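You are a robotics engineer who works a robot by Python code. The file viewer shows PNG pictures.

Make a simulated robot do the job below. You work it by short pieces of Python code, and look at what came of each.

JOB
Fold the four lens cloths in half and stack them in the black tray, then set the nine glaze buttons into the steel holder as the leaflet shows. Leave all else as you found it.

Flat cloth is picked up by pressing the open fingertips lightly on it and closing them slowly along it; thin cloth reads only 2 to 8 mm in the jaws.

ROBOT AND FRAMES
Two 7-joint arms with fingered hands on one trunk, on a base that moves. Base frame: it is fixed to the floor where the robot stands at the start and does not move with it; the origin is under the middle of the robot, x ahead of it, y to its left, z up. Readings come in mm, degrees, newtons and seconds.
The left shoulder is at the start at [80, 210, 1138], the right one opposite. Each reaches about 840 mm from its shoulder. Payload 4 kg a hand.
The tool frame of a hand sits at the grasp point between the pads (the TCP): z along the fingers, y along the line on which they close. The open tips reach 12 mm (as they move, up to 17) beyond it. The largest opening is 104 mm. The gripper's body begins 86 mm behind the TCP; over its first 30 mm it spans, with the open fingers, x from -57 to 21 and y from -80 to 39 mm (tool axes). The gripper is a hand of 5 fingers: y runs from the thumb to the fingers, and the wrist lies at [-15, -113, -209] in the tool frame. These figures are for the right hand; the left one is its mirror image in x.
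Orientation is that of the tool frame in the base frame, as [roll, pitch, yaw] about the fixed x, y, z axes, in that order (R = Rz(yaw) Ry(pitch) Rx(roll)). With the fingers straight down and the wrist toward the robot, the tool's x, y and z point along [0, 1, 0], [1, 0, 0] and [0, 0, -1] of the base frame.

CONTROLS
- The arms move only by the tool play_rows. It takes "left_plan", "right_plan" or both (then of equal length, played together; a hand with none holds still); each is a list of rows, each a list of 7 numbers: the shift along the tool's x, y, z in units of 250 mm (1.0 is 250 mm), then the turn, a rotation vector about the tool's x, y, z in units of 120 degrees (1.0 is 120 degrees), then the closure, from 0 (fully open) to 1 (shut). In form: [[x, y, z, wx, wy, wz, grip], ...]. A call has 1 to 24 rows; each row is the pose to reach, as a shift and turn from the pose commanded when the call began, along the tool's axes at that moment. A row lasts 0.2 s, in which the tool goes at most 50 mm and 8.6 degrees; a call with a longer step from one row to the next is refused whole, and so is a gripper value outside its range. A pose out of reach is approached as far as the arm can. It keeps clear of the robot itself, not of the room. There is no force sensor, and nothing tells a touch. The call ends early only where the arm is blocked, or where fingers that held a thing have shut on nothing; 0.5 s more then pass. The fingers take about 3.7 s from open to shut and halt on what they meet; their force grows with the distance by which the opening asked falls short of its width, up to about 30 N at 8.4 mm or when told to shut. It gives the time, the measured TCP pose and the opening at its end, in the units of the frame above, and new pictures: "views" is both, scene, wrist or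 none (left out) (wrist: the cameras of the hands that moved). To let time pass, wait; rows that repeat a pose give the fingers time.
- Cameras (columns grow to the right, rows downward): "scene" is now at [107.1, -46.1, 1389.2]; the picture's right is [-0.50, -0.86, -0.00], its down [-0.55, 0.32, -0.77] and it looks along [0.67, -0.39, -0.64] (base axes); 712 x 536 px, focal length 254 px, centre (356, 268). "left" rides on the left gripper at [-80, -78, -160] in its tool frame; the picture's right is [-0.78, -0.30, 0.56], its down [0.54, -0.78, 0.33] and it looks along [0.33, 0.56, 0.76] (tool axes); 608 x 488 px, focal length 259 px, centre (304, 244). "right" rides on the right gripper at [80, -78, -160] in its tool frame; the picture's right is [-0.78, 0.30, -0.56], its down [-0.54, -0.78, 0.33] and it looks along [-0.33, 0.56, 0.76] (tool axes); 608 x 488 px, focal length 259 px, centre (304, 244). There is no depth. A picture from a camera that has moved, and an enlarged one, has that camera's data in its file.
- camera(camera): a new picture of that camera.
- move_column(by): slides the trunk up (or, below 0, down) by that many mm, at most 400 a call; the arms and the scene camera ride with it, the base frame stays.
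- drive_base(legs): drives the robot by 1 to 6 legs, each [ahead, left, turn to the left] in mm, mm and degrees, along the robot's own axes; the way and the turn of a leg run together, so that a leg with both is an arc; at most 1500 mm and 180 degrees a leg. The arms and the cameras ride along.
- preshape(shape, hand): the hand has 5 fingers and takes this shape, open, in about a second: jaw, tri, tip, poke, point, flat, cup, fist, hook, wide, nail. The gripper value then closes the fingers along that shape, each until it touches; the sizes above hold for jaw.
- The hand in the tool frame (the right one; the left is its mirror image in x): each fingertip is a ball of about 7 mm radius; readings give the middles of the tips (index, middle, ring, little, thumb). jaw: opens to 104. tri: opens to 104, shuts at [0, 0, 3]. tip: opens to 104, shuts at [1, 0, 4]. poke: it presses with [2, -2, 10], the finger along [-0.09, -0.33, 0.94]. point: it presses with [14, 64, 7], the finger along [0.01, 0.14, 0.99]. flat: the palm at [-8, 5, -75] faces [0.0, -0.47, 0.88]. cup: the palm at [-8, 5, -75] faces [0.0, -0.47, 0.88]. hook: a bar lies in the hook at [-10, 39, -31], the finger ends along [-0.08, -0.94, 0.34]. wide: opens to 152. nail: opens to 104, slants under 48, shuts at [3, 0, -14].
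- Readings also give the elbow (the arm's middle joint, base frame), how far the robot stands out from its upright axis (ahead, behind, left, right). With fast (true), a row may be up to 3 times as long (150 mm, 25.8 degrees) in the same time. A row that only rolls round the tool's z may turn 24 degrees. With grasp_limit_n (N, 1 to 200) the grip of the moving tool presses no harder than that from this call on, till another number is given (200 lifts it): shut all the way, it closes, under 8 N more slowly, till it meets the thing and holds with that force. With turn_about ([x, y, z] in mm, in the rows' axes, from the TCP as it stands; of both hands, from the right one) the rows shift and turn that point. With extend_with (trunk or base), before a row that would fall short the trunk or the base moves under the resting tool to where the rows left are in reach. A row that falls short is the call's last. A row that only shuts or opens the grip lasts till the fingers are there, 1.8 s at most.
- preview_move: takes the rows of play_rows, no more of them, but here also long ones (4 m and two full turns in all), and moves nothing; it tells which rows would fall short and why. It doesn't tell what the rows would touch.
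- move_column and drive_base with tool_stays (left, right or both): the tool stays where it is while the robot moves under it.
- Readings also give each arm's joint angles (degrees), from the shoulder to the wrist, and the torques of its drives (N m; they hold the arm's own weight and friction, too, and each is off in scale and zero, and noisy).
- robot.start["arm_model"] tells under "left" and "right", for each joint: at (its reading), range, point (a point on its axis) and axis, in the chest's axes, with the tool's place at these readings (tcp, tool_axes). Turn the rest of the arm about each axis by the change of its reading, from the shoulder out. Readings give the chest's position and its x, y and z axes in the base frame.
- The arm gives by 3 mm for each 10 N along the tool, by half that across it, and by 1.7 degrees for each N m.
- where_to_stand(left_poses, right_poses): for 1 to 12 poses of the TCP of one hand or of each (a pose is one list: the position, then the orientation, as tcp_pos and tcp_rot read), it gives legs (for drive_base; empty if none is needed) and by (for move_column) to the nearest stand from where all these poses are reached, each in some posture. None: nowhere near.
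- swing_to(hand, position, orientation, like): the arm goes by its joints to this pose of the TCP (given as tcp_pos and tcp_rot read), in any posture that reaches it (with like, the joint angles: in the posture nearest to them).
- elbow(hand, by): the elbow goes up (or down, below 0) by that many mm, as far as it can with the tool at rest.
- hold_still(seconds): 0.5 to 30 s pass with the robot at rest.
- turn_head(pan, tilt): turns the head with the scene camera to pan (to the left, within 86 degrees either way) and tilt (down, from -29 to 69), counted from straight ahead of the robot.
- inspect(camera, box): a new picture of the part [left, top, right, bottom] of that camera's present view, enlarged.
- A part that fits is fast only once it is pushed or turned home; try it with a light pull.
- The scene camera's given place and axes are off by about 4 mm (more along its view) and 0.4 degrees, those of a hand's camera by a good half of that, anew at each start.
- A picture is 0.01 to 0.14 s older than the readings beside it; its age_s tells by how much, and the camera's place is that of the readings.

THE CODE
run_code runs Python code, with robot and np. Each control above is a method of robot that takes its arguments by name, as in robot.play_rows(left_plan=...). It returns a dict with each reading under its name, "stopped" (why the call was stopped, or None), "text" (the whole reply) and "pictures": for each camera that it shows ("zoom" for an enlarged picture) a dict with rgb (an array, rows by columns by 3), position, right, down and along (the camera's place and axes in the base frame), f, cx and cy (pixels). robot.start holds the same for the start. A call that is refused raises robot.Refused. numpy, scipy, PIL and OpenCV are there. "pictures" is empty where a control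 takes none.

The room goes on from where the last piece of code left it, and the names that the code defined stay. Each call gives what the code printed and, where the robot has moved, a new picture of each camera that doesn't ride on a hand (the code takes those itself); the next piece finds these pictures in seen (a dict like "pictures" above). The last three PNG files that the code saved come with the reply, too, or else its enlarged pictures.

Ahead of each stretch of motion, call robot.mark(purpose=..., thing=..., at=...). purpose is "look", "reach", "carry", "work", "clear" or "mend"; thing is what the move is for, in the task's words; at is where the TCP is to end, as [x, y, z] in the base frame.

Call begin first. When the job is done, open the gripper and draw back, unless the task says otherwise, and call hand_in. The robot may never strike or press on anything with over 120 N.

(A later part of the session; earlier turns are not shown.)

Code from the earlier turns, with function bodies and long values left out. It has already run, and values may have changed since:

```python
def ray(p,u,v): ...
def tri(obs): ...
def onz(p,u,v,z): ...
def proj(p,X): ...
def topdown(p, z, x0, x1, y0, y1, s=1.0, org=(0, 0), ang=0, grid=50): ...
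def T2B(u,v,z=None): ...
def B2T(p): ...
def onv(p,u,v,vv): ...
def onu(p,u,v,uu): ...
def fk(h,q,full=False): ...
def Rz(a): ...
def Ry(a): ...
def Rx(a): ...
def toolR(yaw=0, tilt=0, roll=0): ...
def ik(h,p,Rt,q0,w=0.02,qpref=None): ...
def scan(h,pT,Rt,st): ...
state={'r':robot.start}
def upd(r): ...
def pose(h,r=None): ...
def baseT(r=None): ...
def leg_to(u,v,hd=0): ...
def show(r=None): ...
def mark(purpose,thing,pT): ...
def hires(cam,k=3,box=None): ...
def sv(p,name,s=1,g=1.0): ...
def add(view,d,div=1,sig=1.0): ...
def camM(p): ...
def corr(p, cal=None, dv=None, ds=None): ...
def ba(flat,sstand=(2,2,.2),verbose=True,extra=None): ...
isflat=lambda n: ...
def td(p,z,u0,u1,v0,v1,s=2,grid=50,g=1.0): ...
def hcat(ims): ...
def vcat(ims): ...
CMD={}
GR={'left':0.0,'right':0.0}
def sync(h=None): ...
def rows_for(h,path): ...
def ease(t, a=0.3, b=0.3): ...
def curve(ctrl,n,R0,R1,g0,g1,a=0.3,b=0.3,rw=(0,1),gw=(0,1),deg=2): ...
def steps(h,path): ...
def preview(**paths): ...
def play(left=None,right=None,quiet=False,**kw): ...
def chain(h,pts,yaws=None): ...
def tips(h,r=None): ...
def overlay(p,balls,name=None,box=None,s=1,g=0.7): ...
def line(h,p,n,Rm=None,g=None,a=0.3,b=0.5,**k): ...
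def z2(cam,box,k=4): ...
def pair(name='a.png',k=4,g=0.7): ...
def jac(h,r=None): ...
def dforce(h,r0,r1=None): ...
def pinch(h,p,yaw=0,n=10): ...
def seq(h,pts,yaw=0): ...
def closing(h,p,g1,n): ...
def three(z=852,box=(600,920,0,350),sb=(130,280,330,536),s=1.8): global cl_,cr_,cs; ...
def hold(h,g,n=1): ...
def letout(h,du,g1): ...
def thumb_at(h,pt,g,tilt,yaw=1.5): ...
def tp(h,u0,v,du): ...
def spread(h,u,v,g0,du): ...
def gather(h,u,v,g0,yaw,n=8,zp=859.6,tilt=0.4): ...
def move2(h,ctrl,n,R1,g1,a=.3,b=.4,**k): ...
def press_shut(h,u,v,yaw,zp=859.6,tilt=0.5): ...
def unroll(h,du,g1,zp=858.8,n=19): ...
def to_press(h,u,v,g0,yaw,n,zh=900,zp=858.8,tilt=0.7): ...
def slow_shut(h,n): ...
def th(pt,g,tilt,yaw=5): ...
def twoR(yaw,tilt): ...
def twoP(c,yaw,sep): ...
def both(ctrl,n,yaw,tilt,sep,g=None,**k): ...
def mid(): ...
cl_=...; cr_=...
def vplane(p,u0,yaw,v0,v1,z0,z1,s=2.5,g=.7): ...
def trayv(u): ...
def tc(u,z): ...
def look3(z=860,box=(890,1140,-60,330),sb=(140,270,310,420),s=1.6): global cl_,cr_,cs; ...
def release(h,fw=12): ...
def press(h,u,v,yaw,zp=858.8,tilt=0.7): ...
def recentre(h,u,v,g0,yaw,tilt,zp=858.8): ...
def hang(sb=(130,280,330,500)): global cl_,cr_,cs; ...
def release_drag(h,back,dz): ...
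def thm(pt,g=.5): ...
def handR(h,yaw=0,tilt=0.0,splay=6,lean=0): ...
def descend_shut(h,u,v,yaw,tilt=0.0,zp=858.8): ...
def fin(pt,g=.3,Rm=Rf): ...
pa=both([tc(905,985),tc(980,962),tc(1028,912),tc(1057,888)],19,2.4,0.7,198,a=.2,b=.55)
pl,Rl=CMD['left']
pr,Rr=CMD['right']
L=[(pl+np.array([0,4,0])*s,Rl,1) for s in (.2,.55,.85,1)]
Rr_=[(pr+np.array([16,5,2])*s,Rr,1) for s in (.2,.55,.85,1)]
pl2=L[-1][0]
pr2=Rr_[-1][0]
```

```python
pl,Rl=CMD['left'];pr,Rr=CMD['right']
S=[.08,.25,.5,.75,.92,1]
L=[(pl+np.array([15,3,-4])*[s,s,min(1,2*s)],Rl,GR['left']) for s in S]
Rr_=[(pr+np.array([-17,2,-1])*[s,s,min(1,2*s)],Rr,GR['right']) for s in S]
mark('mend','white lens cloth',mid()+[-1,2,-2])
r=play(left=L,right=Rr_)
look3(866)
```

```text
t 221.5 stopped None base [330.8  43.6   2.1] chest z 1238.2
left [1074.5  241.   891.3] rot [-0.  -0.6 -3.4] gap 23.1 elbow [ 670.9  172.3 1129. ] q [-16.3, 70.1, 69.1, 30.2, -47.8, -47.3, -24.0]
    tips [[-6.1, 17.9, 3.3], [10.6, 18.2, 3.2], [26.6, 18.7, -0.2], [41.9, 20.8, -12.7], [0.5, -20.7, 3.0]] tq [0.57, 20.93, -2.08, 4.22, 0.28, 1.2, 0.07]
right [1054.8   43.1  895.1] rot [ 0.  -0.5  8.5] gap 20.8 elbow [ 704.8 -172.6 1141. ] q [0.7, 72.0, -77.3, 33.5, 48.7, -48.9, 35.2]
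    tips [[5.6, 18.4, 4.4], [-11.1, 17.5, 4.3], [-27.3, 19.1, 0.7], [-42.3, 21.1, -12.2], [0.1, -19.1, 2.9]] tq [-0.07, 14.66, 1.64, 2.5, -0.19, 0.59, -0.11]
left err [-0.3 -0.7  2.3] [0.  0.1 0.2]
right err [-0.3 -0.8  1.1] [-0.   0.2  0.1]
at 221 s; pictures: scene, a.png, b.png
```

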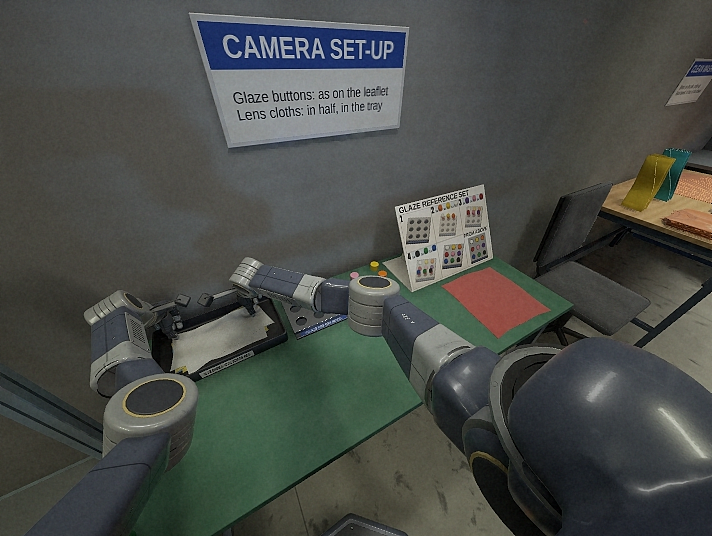

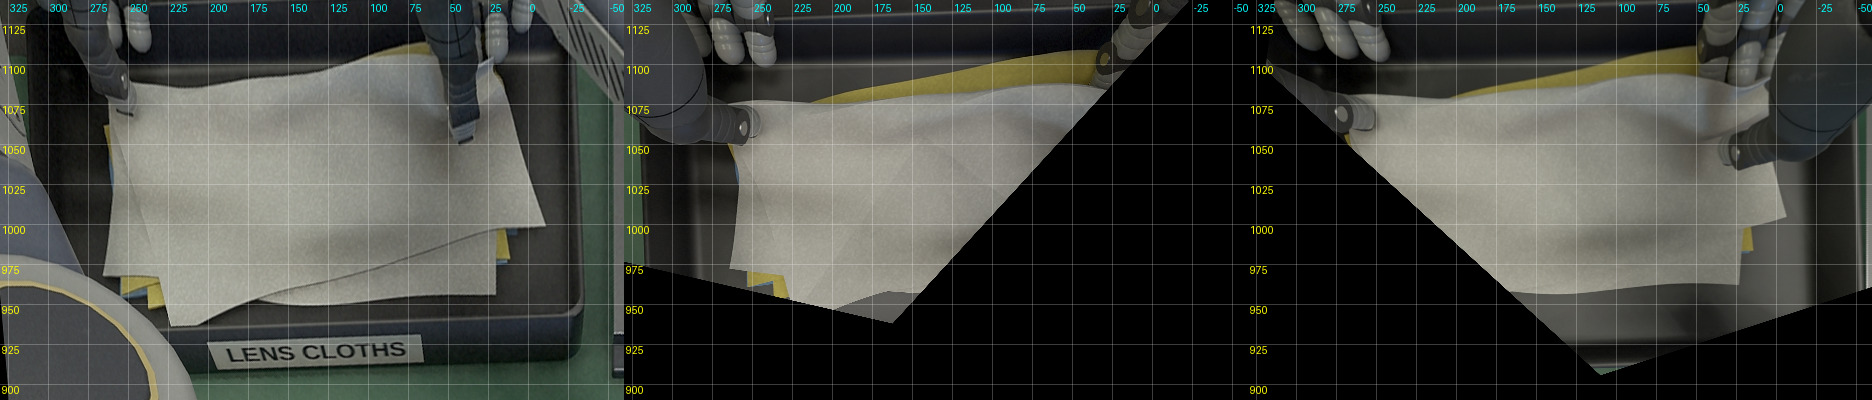

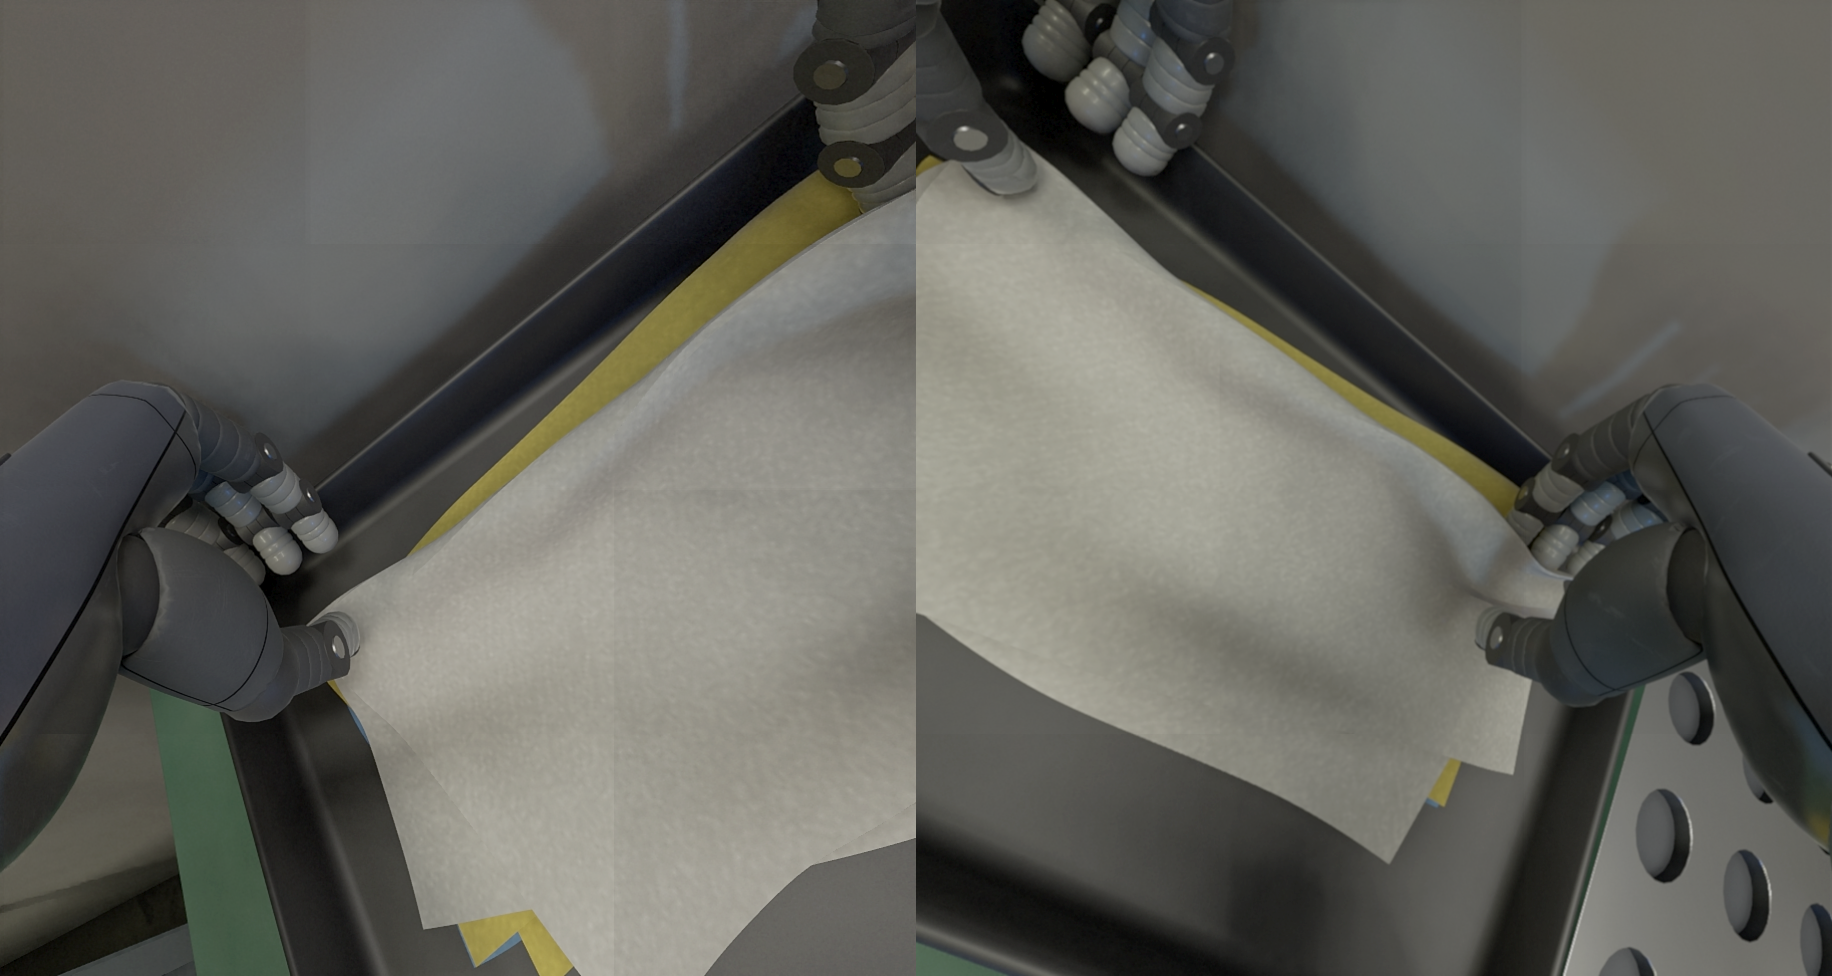

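```python
sync()
RL=handR('left',2.4,0,32);RR=handR('right',2.4,0,30)
def tcp_for(h,ptip,Rm,off=(2,-2,10)):
    o=np.array(off,float)
    if h=='left': o[0]*=-1
    return np.array(ptip,float)-Rm@o
pL=tcp_for('left',(985,152,903),RL);pR=tcp_for('right',(968,35,903),RR)
pl,Rl=CMD['left'];pr,Rr=CMD['right']
L=curve([pl,pl+[0,0,32],pL+[30,20,14],pL],11,Rl,RL,GR['left'],GR['left'],.3,.35,rw=(.1,.95))
Rr_=curve([pr,pr+[2,0,34],pR+[30,0,16],pR],11,Rr,RR,GR['right'],GR['right'],.3,.35,rw=(.1,.95))
preview(left=L,right=Rr_)
```

```text
{'left': array([16.6,  3.3]), 'right': array([12.7,  3. ])} every row is in reach
left fingertips at the last pose, as now bent (base frame): [[980.0, -241.0, 908.0], [994.0, -230.0, 909.0], [1007.0, -221.0, 912.0], [1020.0, -213.0, 924.0], [961.0, -207.0, 908.0]]
right fingertips at the last pose, as now bent (base frame): [[932.0, -318.0, 908.0], [935.0, -335.0, 908.0], [939.0, -350.0, 912.0], [943.0, -365.0, 924.0], [895.0, -331.0, 909.0]]
at 221 s; pictures: scene
```

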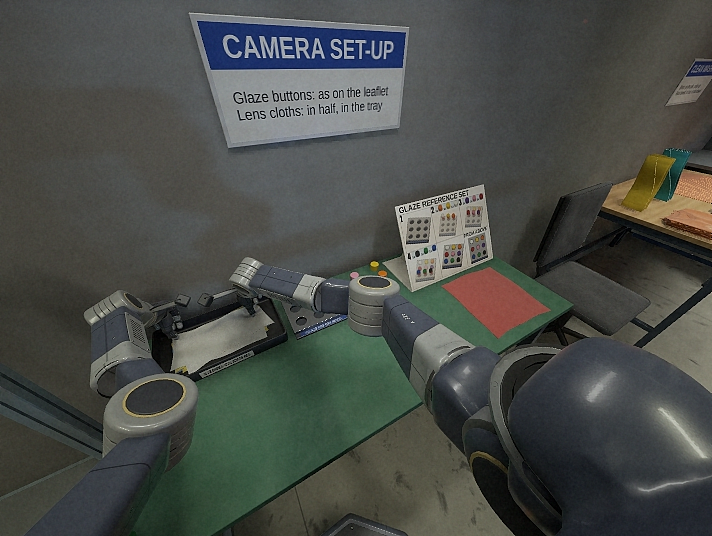

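```python
mark('mend','white lens cloth',(pL+pR)/2)
r=play(left=L,right=Rr_)
for h in ['right','left']:
    r=upd(robot.preshape(shape='poke',hand=h)); print(r['text'][:300])
show()
look3(864)
```

```text
t 224.0 stopped None base [330.8  43.6   2.1] chest z 1239.0
left [987.  152.7 912. ] rot [  0.3  -0.2 -29.6] gap 22.9 elbow [ 620.7   89.9 1117. ] q [-36.2, 67.0, 76.2, 59.3, -32.4, -67.4, -58.8]
    tips [[-6.1, 17.9, 3.3], [11.0, 19.3, 4.6], [26.6, 18.7, -0.2], [41.9, 20.8, -12.7], [0.5, -20.7, 3.0]] tq [0.39, 19.08, -3.44, 3.63, 0.9, 0.47, 0.09]
right [971.6  33.9 911.7] rot [-0.1 -0.4 32.3] gap 20.8 elbow [ 676.6 -261.4 1119. ] q [19.6, 67.1, -79.2, 63.8, 55.2, -52.6, 15.3]
    tips [[5.6, 18.4, 4.4], [-11.1, 17.5, 4.3], [-27.3, 19.1, 0.7], [-42.3, 21.1, -12.2], [0.1, -19.1, 2.9]] tq [0.13, 12.03, 3.39, 2.68, 0.01, 0.75, -0.17]
left err [-0.7 -0.1 -1. ] [ 0.2 -0.2 -0. ]
right err [ 0.9 -0.5 -1.3] [ 0.  -0.4 -0.1]
time_s: 225.6
left_tcp_pos: [973.7, -223.1, 911.9]
left_tcp_rot: [179.9, -0.3, 38.7]
left_finger_gap: 22.9
left_shape: jaw
left_fingertips: [[-6.1, 17.9, 3.3], [11.0, 19.3, 4.6], [26.6, 18.7, -0.2], [41.9, 20.8, -12.7], [0.5, -20.7, 3.0]]
left_joint angles: [-36.1, 67.0, 76.2, 59.2, -32.4, -67.4, -5
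time_s: 227.2
left_tcp_pos: [973.7, -223.0, 911.9]
left_tcp_rot: [179.9, -0.3, 38.8]
left_finger_gap: 0.0
left_shape: poke
left_fingertips: [[-1.7, 2.2, 2.2], [8.7, -3.1, -45.4], [25.2, -7.3, -52.5], [37.7, -8.9, -56.5], [-11.6, 0.9, -39.2]]
left_joint angles: [-36.1, 67.0, 76.2, 59.2, -32.4, -67.4,
t 227.2 stopped None base [330.8  43.6   2.1] chest z 1239.0
left [987.1 152.8 911.9] rot [  0.3  -0.2 -29.5] gap 0.0 elbow [ 620.8   89.9 1117. ] q [-36.1, 67.0, 76.2, 59.2, -32.4, -67.4, -58.8]
    tips [[-1.7, 2.2, 2.2], [8.7, -3.1, -45.4], [25.2, -7.3, -52.5], [37.7, -8.9, -56.5], [-11.6, 0.9, -39.2]] tq [0.33, 19.1, -3.44, 4.02, 0.77, 0.51, 0.07]
right [971.   34.4 911.9] rot [-0.1 -0.3 32.2] gap 0.0 elbow [ 676.6 -261.4 1119. ] q [19.6, 67.1, -79.2, 64.0, 55.1, -52.7, 15.5]
    tips [[1.6, 1.9, 2.4], [-8.9, -3.4, -47.3], [-24.5, -7.1, -55.3], [-38.0, -9.1, -61.9], [6.0, -2.9, -41.0]] tq [-0.22, 11.74, 3.28, 2.9, -0.02, 0.75, -0.15]
at 227 s; pictures: scene, a.png, b.png
```

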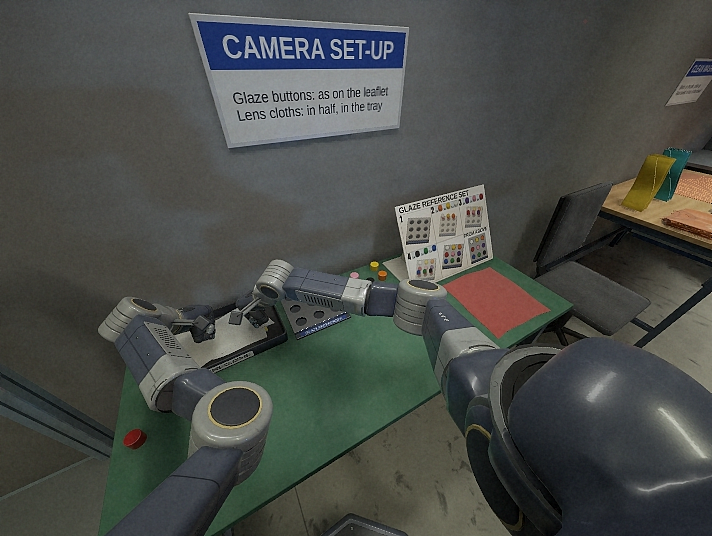

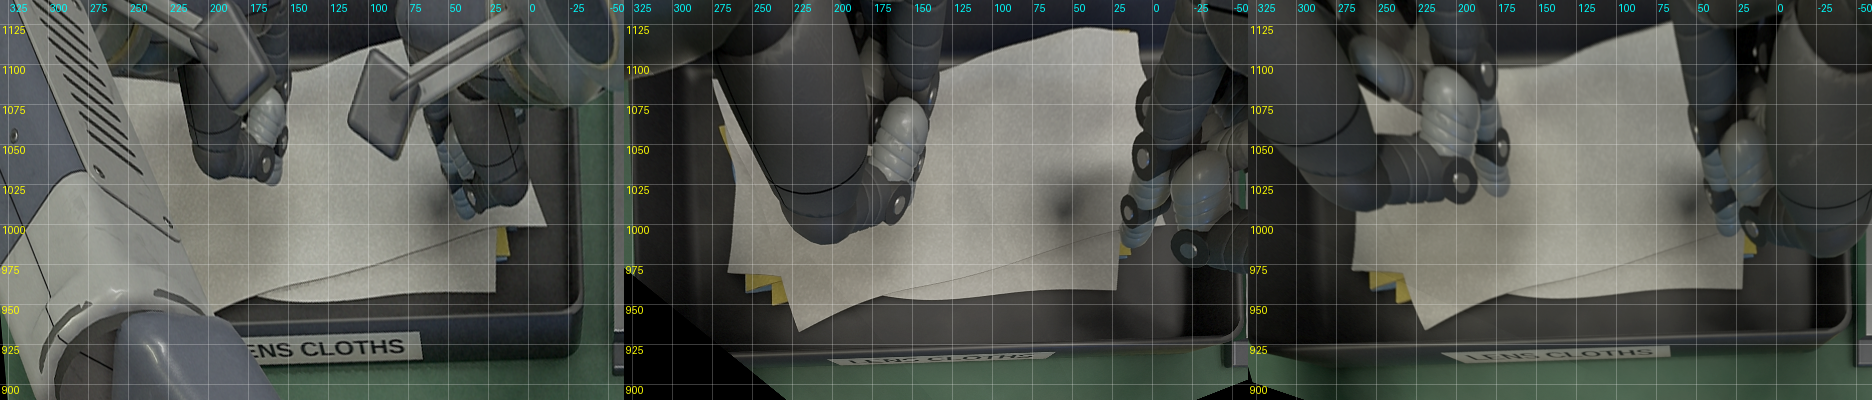

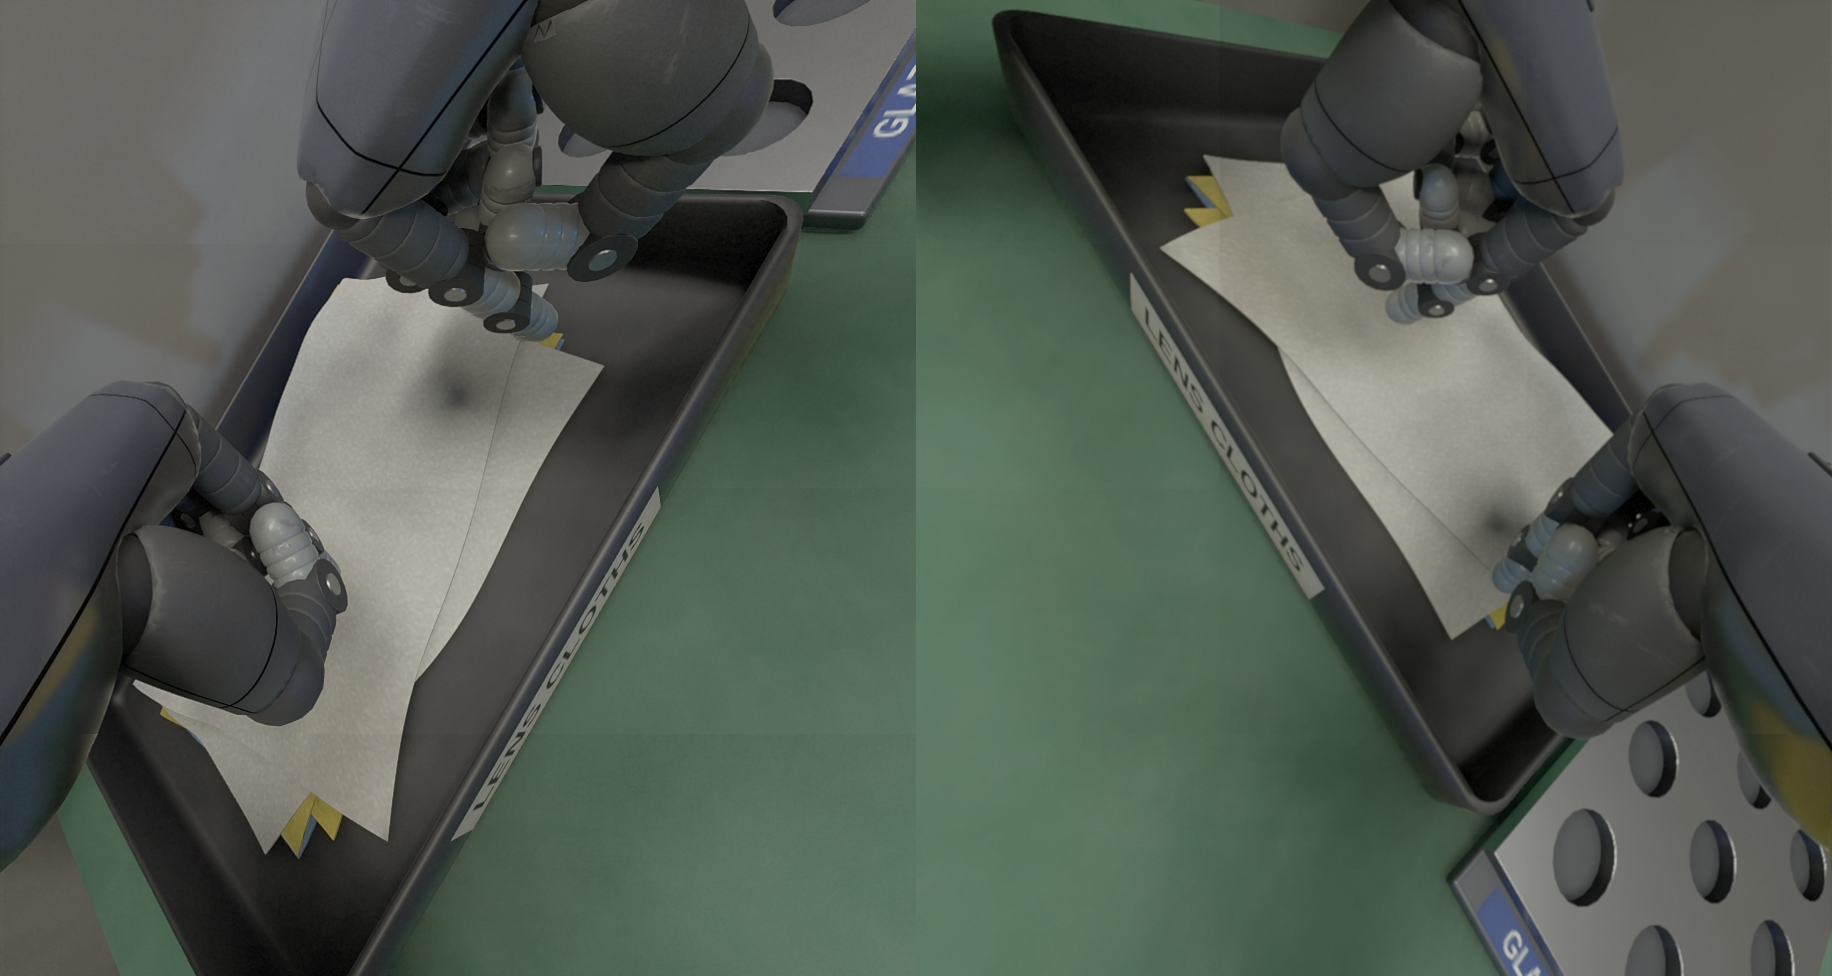

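```python
def tri2(a,b): return tri([(cl_,(a[0]+300,a[1])),(cr_,(b[0]-916,b[1]))])
for n,a,b in [('topL',(389,841),(1160,247)),('botR',(604,366),(1452,639)),('botL',(265,853),(1204,155)),('yel1',(340,838),(1184,211)),('yel2',(298,856),(1186,177)),('cross',(415,682),(1279,346))]:
    try: print(n,tri2(a,b))
    except Exception as e: print(e)
print(tips('left')[0],tips('right')[0])
```

```text
not enough values to unpack (expected 3, got 2)
not enough values to unpack (expected 3, got 2)
not enough values to unpack (expected 3, got 2)
not enough values to unpack (expected 3, got 2)
not enough values to unpack (expected 3, got 2)
not enough values to unpack (expected 3, got 2)
[988.2 150.3 909.7] [971.8  36.7 909.5]
at 227 s; pictures: none, as the robot has not moved
```

```python
def tri2(a,b): return tri([(cl_,a[0]+300,a[1]),(cr_,b[0]-916,b[1])])
for n,a,b in [('topL',(389,841),(1160,247)),('botR',(604,366),(1452,639)),('botL',(265,853),(1204,155)),('yel1',(340,838),(1184,211)),('yel2',(298,856),(1186,177)),('cross',(415,682),(1279,346))]:
    print(n,tri2(a,b))
```

```text
topL (array([ 947.5, -141.4,  866.4]), [2.0, 2.0])
botR (array([ 897.6, -331.1,  870.8]), [1.1, 1.1])
botL (array([1000.3, -112.6,  864.4]), [1.6, 1.6])
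yel1 (array([ 964.2, -136. ,  872.1]), [2.0, 2.0])
yel2 (array([ 984.8, -118.3,  863.6]), [1.5, 1.5])
cross (array([ 949. , -197.8,  868. ]), [1.8, 1.8])
at 227 s; pictures: none, as the robot has not moved
```

```python
def tri2(a,b): return tri([(corr(cl_),a[0]+300,a[1]),(corr(cr_),b[0]-916,b[1])])
for n,a,b in [('topL',(389,841),(1160,247)),('botR',(604,366),(1452,639)),('botL',(265,853),(1204,155)),('yel1',(340,838),(1184,211)),('yel2',(298,856),(1186,177)),('cross',(415,682),(1279,346))]:
    print(n,tri2(a,b))
```

```text
topL (array([933.1, 219.8, 864.6]), [0.9, 0.9])
botR (array([960.3,  21.4, 862.1]), [0.6, 0.6])
botL (array([970.4, 264.1, 865.5]), [0.6, 0.6])
yel1 (array([946.3, 230.4, 871.5]), [0.9, 0.9])
yel2 (array([958.5, 253.8, 863.9]), [0.5, 0.5])
cross (array([956. , 168. , 865.3]), [0.9, 0.9])
at 227 s; pictures: none, as the robot has not moved
```

```python
sync()
r0=state['r']
OFF=(1.6,2,2.3)
def tipline(h,pts,Rm,g=None):
    return [(tcp_for(h,p,Rm,OFF),Rm,GR[h] if g is None else g) for p in pts]
print(GR)
zs=[906,897,886,877,872,869.5]
L=tipline('left',[(988-3*s,150,z) for s,z in zip([.2,.5,.8,1,1,1],zs)],RL)
zs=[905,894,881,871,865,862.5]
Rr_=tipline('right',[(971.8-3.8*s,36.7-4.2*s,z) for s,z in zip([.2,.5,.8,1,1,1],zs)],RR)
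mark('mend','white lens cloth',(L[-1][0]+Rr_[-1][0])/2)
r=play(left=L,right=Rr_)
for h in ['left','right']: print(h,tips(h)[0],dforce(h,r0))
look3(864)
```

```text
{'left': np.float64(0.78), 'right': np.float64(0.78)}
t 228.9 stopped None base [330.8  43.6   2.1] chest z 1237.8
left [983.4 151.9 871.5] rot [ -0.2   0.1 -30.1] gap 0.0 elbow [ 616.5   97.9 1099. ] q [-35.2, 63.3, 77.3, 56.1, -29.1, -63.6, -60.4]
    tips [[-1.4, 0.8, 3.6], [9.0, -3.0, -46.7], [24.8, -6.9, -55.8], [38.8, -9.4, -62.3], [-5.8, -3.2, -40.6]] tq [0.28, 18.23, -3.25, 4.4, 0.74, 0.45, 0.08]
right [967.3  29.9 865.4] rot [ 0.3 -0.  32.3] gap 0.0 elbow [ 668.2 -259.3 1100. ] q [19.7, 63.1, -81.6, 60.7, 54.2, -47.3, 14.1]
    tips [[1.6, 1.9, 2.4], [-8.9, -3.4, -47.3], [-24.5, -7.1, -55.3], [-38.0, -9.1, -61.9], [6.0, -2.9, -41.0]] tq [-0.34, 11.27, 3.44, 2.92, 0.03, 0.62, -0.04]
left err [-0.6 -0.5 -0.3] [-0.2  0.1 -0.5]
right err [ 0.1 -0.2  0.6] [ 0.3  0.1 -0.1]
left [983.4 150.3 867.9] [ 1.4 -0.5  0.3]
right [968.1  32.3 863. ] [ 0.3 -0.2  0.3]
at 229 s; pictures: scene, a.png, b.png
```

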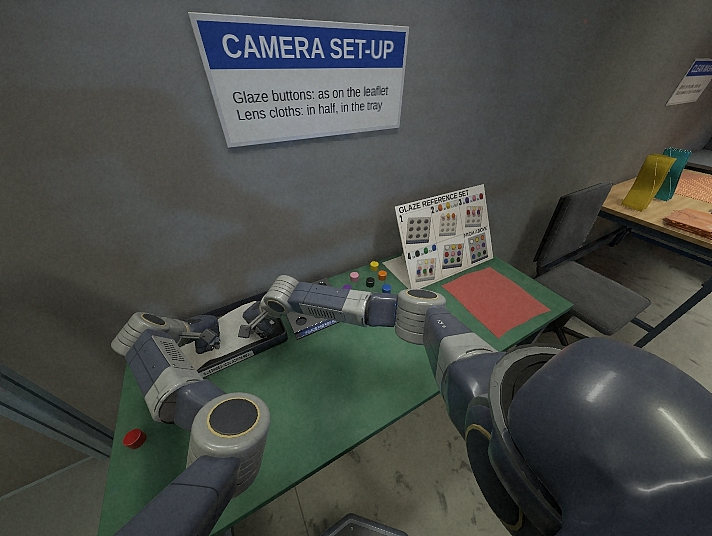

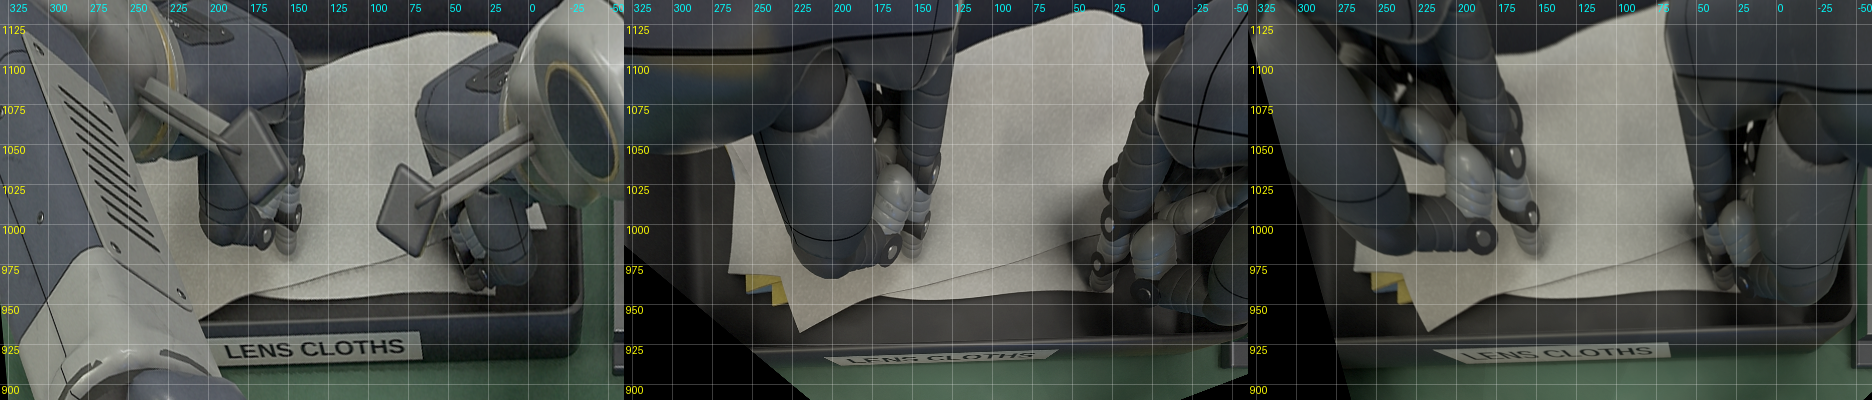

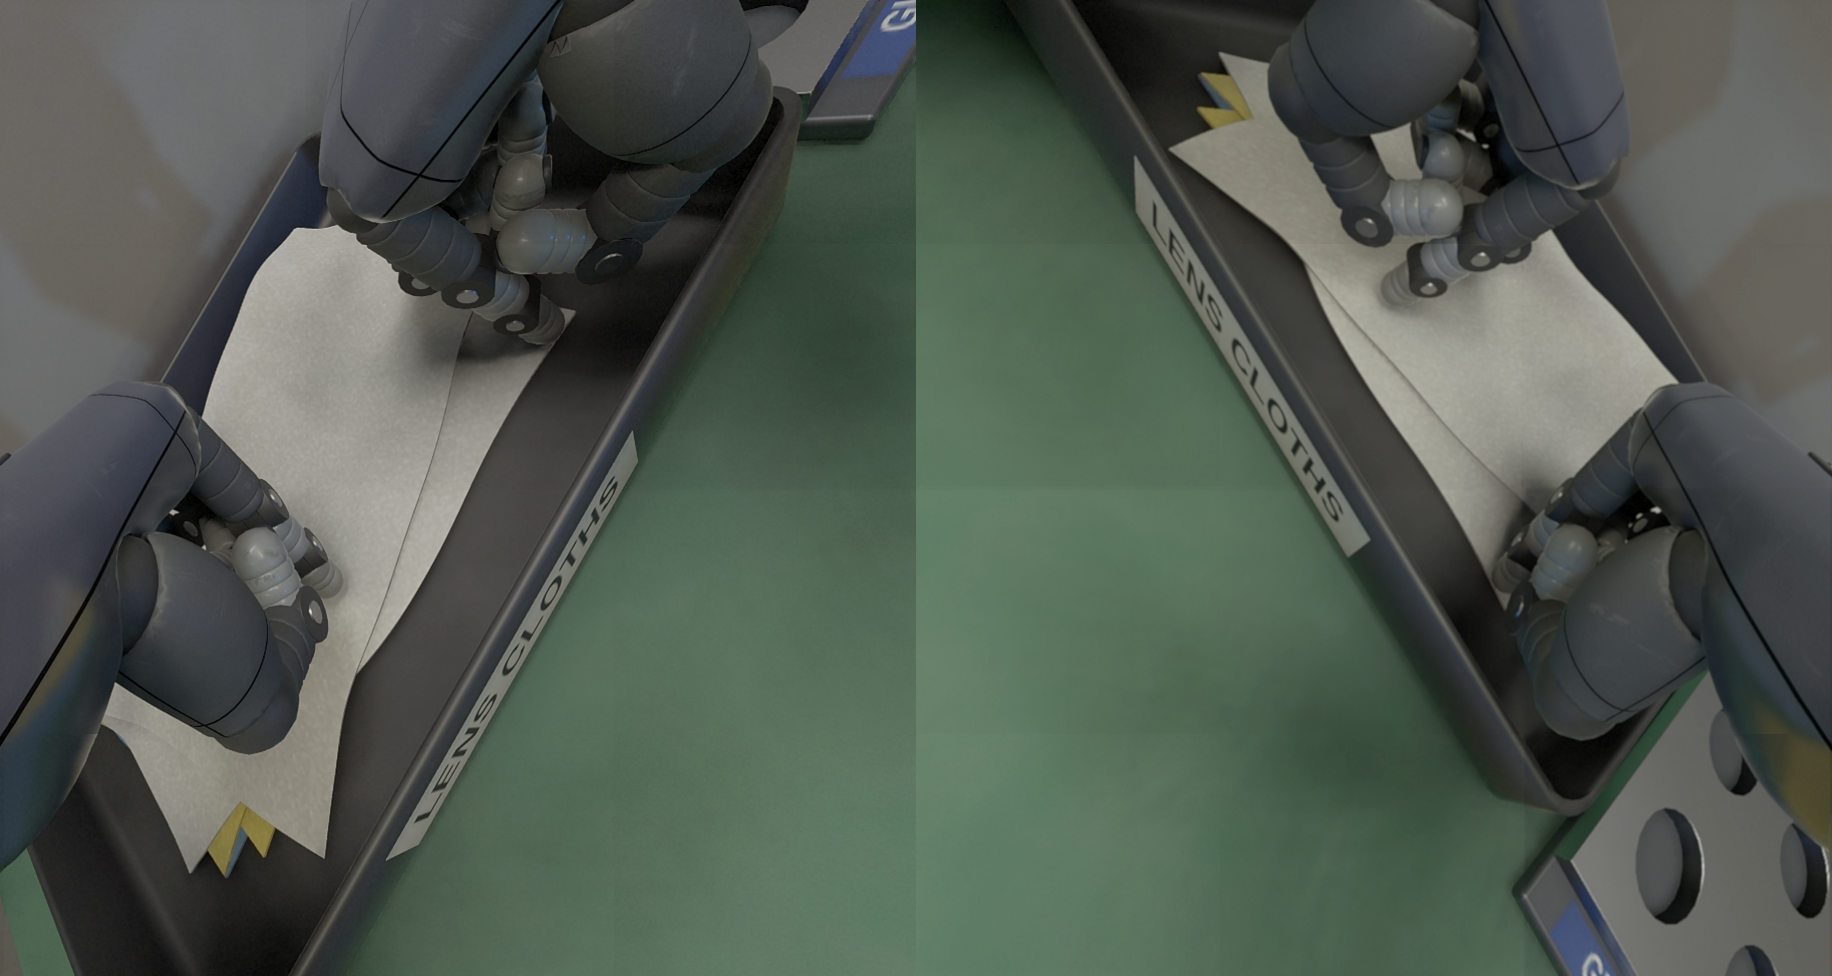

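```python
r1=state['r']
L=[(CMD['left'][0]+[0,0,-2.2],RL,GR['left'])]
Rr_=[(CMD['right'][0]+[0,0,-3.2],RR,GR['right'])]
r=play(left=L,right=Rr_)
for h in ['left','right']: print(h,tips(h)[0],dforce(h,r1))
```

```text
t 230.3 stopped None base [330.8  43.6   2.1] chest z 1237.8
left [983.9 152.3 869.7] rot [ -0.3   0.1 -30.1] gap 0.0 elbow [ 617.1   99.2 1099. ] q [-34.8, 63.2, 77.2, 55.4, -29.0, -63.3, -60.3]
    tips [[-1.4, 0.8, 3.6], [9.0, -3.0, -46.7], [24.8, -6.9, -55.8], [38.8, -9.4, -62.3], [-5.8, -3.2, -40.6]] tq [0.83, 18.47, -3.24, 4.0, 0.55, 0.58, 0.03]
right [967.8  30.3 864.9] rot [ 0.4 -0.2 32.2] gap 0.0 elbow [ 668.2 -259.3 1099. ] q [19.6, 62.9, -81.5, 60.4, 54.1, -47.0, 13.9]
    tips [[2.3, -0.9, 3.1], [-8.9, -3.4, -47.3], [-24.5, -7.1, -55.3], [-38.0, -9.1, -61.9], [6.0, -2.9, -41.0]] tq [-0.56, 9.66, 1.73, 2.32, 0.15, 0.1, -0.16]
left err [-0.1 -0.1  0.1] [-0.3  0.1 -0.5]
right err [0.6 0.2 3.3] [ 0.4 -0.1 -0.2]
left [983.9 150.7 866.1] [-2.  -0.1  1. ]
right [965.8  31.8 861.8] [0.7 0.1 3.6]
at 230 s; pictures: scene
```

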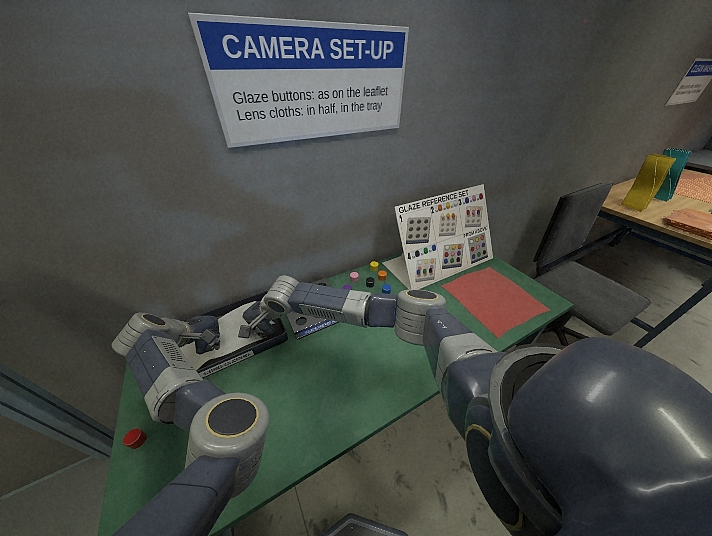

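```python
r2=state['r'];p0=CMD['left'][0].copy();dd=np.array([18,119,0])/120.
L=[(p0+dd*d+[0,0,z],RL,GR['left']) for d,z in [(0,-1.6),(2,-1.8),(6,-1.8),(11,-1.8),(15,-1.8)]]
mark('mend','white lens cloth',L[-1][0])
r=play(left=L)
for h in ['left','right']: print(h,tips(h)[0],dforce(h,r2))
look3(864)
```

```text
t 231.8 stopped None base [330.8  43.6   2.1] chest z 1238.3
left [986.9 164.7 869.8] rot [ -0.5  -0.2 -30.2] gap 0.0 elbow [ 624.3  105.3 1103. ] q [-32.9, 63.9, 78.4, 54.6, -29.3, -63.4, -62.4]
    tips [[-2.3, 2.6, 4.8], [9.0, -3.0, -46.7], [24.8, -6.9, -55.8], [38.8, -9.4, -62.3], [-5.8, -3.2, -40.6]] tq [1.57, 15.25, -2.7, 3.94, -0.46, 0.65, -0.07]
right [967.8  30.4 865. ] rot [ 0.4 -0.3 32.3] gap 0.0 elbow [ 667.9 -258.4 1099. ] q [19.5, 62.9, -81.5, 60.2, 54.2, -46.8, 13.9]
    tips [[2.0, 0.5, 3.0], [-8.9, -3.4, -47.3], [-24.5, -7.1, -55.3], [-38.0, -9.1, -61.9], [6.0, -2.9, -41.0]] tq [0.47, 9.59, 1.83, 2.05, -0.04, -0.04, -0.19]
left err [ 0.6 -2.6  2. ] [-0.5 -0.1 -0.6]
left [988.  161.4 865. ] [ 0.4 -1.7  4.8]
right [967.1  32.4 862. ] [ 0.8  1.8 -0.5]
at 232 s; pictures: scene, a.png, b.png
```

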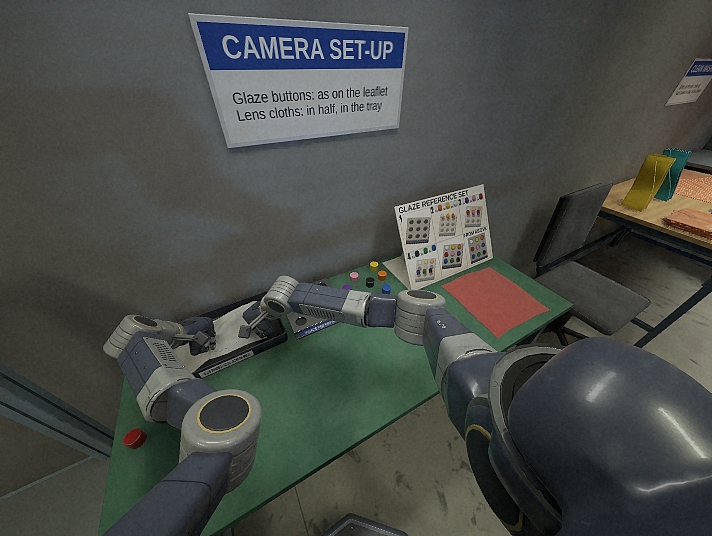

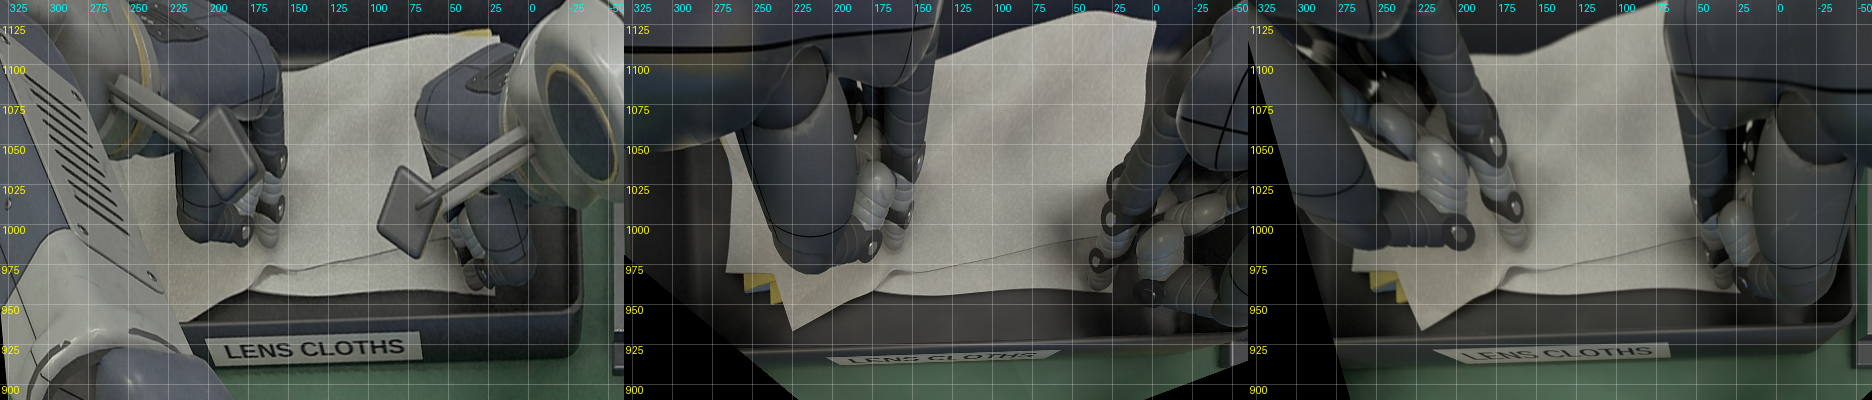

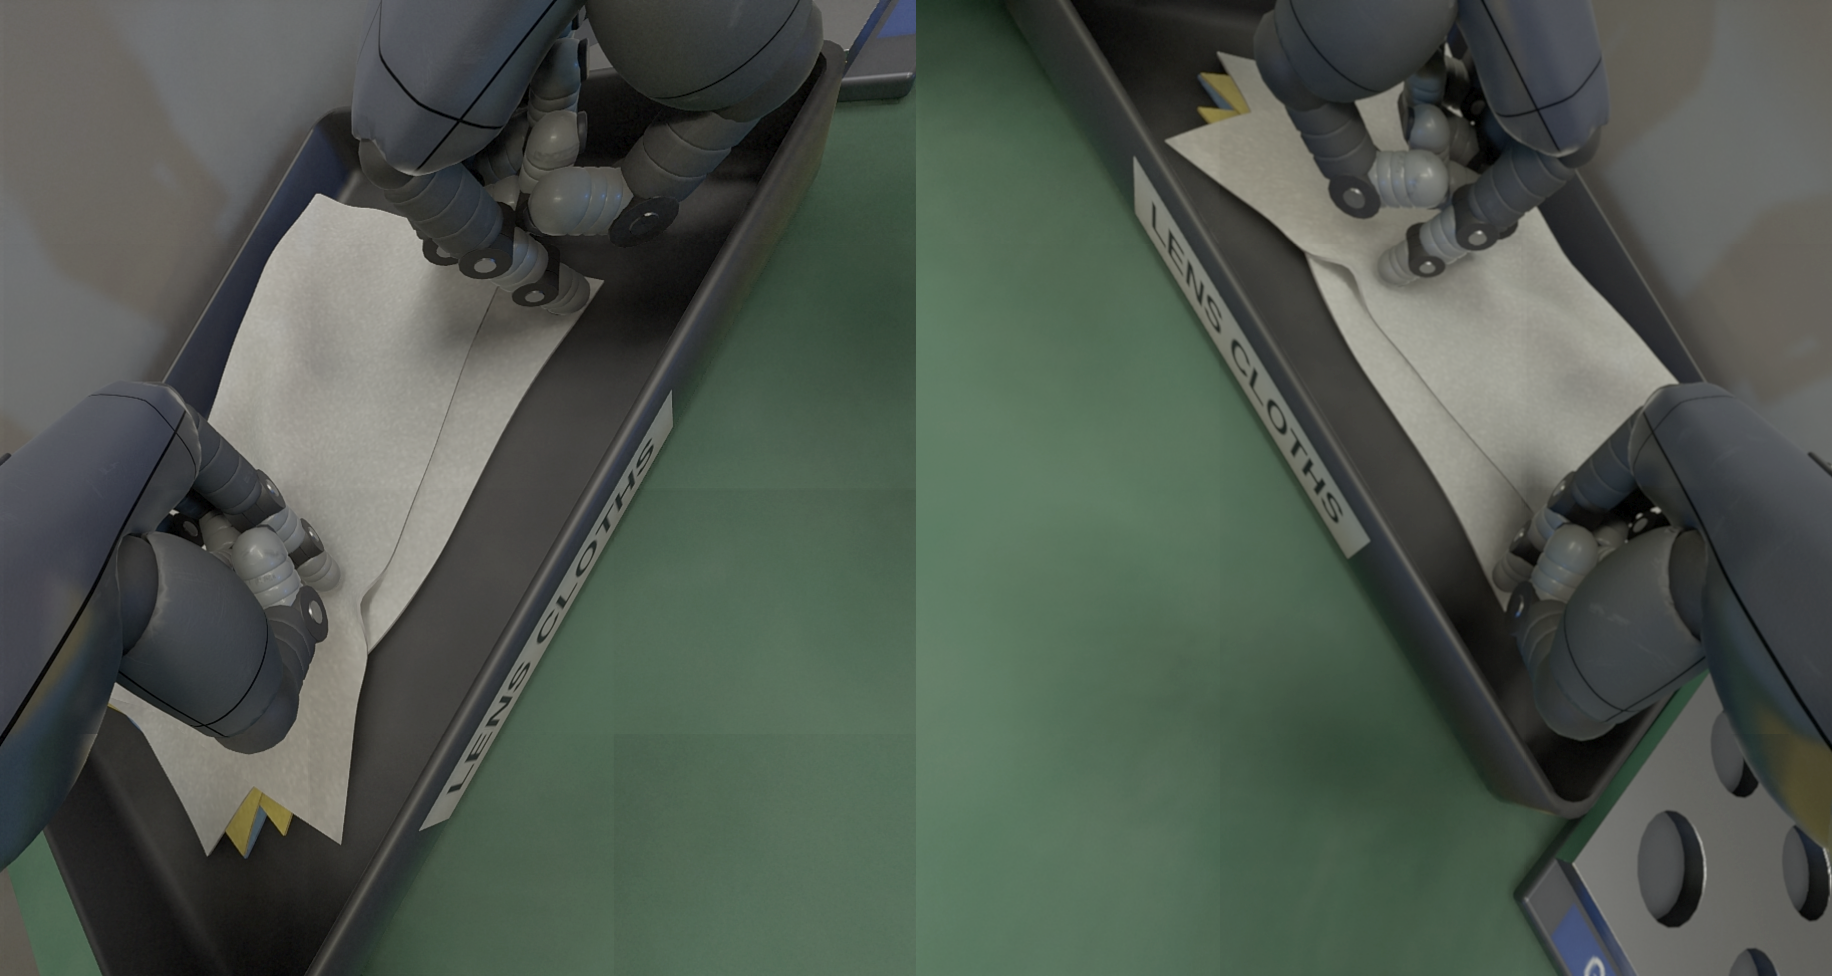

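```python
p0=CMD['left'][0].copy()
L=[(p0+dd*d+[0,0,z],RL,GR['left']) for d,z in [(2,.3),(6,.5),(11,.5),(16,.5),(20,.5),(22,.5)]]
mark('mend','white lens cloth',L[-1][0])
r=play(left=L)
for h in ['left','right']: print(h,tips(h)[0],dforce(h,r2))
look3(864)
```

```text
t 233.5 stopped None base [330.8  43.6   2.1] chest z 1238.2
left [989.9 188.5 868.9] rot [ -0.3  -0.  -30.1] gap 0.0 elbow [ 632.1  118.1 1102. ] q [-29.8, 63.9, 77.8, 53.9, -28.6, -64.7, -64.4]
    tips [[-2.9, -0.3, 2.2], [9.0, -3.0, -46.7], [24.8, -6.9, -55.8], [38.8, -9.4, -62.3], [-5.8, -3.2, -40.6]] tq [0.6, 16.97, -2.82, 4.66, 0.24, 0.43, 0.0]
right [967.2  30.1 862.2] rot [ 0.2  0.2 32.3] gap 0.0 elbow [ 667.9 -258.4 1099. ] q [19.4, 62.9, -81.6, 60.1, 54.1, -47.1, 13.9]
    tips [[3.8, -6.4, -0.4], [-8.9, -3.4, -47.3], [-24.5, -7.1, -55.3], [-38.0, -9.1, -61.9], [6.0, -2.9, -41.0]] tq [0.43, 10.8, 2.62, 2.71, -0.13, 0.34, -0.21]
left err [ 0.3 -0.6  0.6] [-0.3  0.1 -0.5]
left [988.2 186.1 866.7] [ 3.1 -0.7  0.3]
right [959.8  29.9 862.6] [ 0.8  1.7 -3.2]
at 234 s; pictures: scene, a.png, b.png
```

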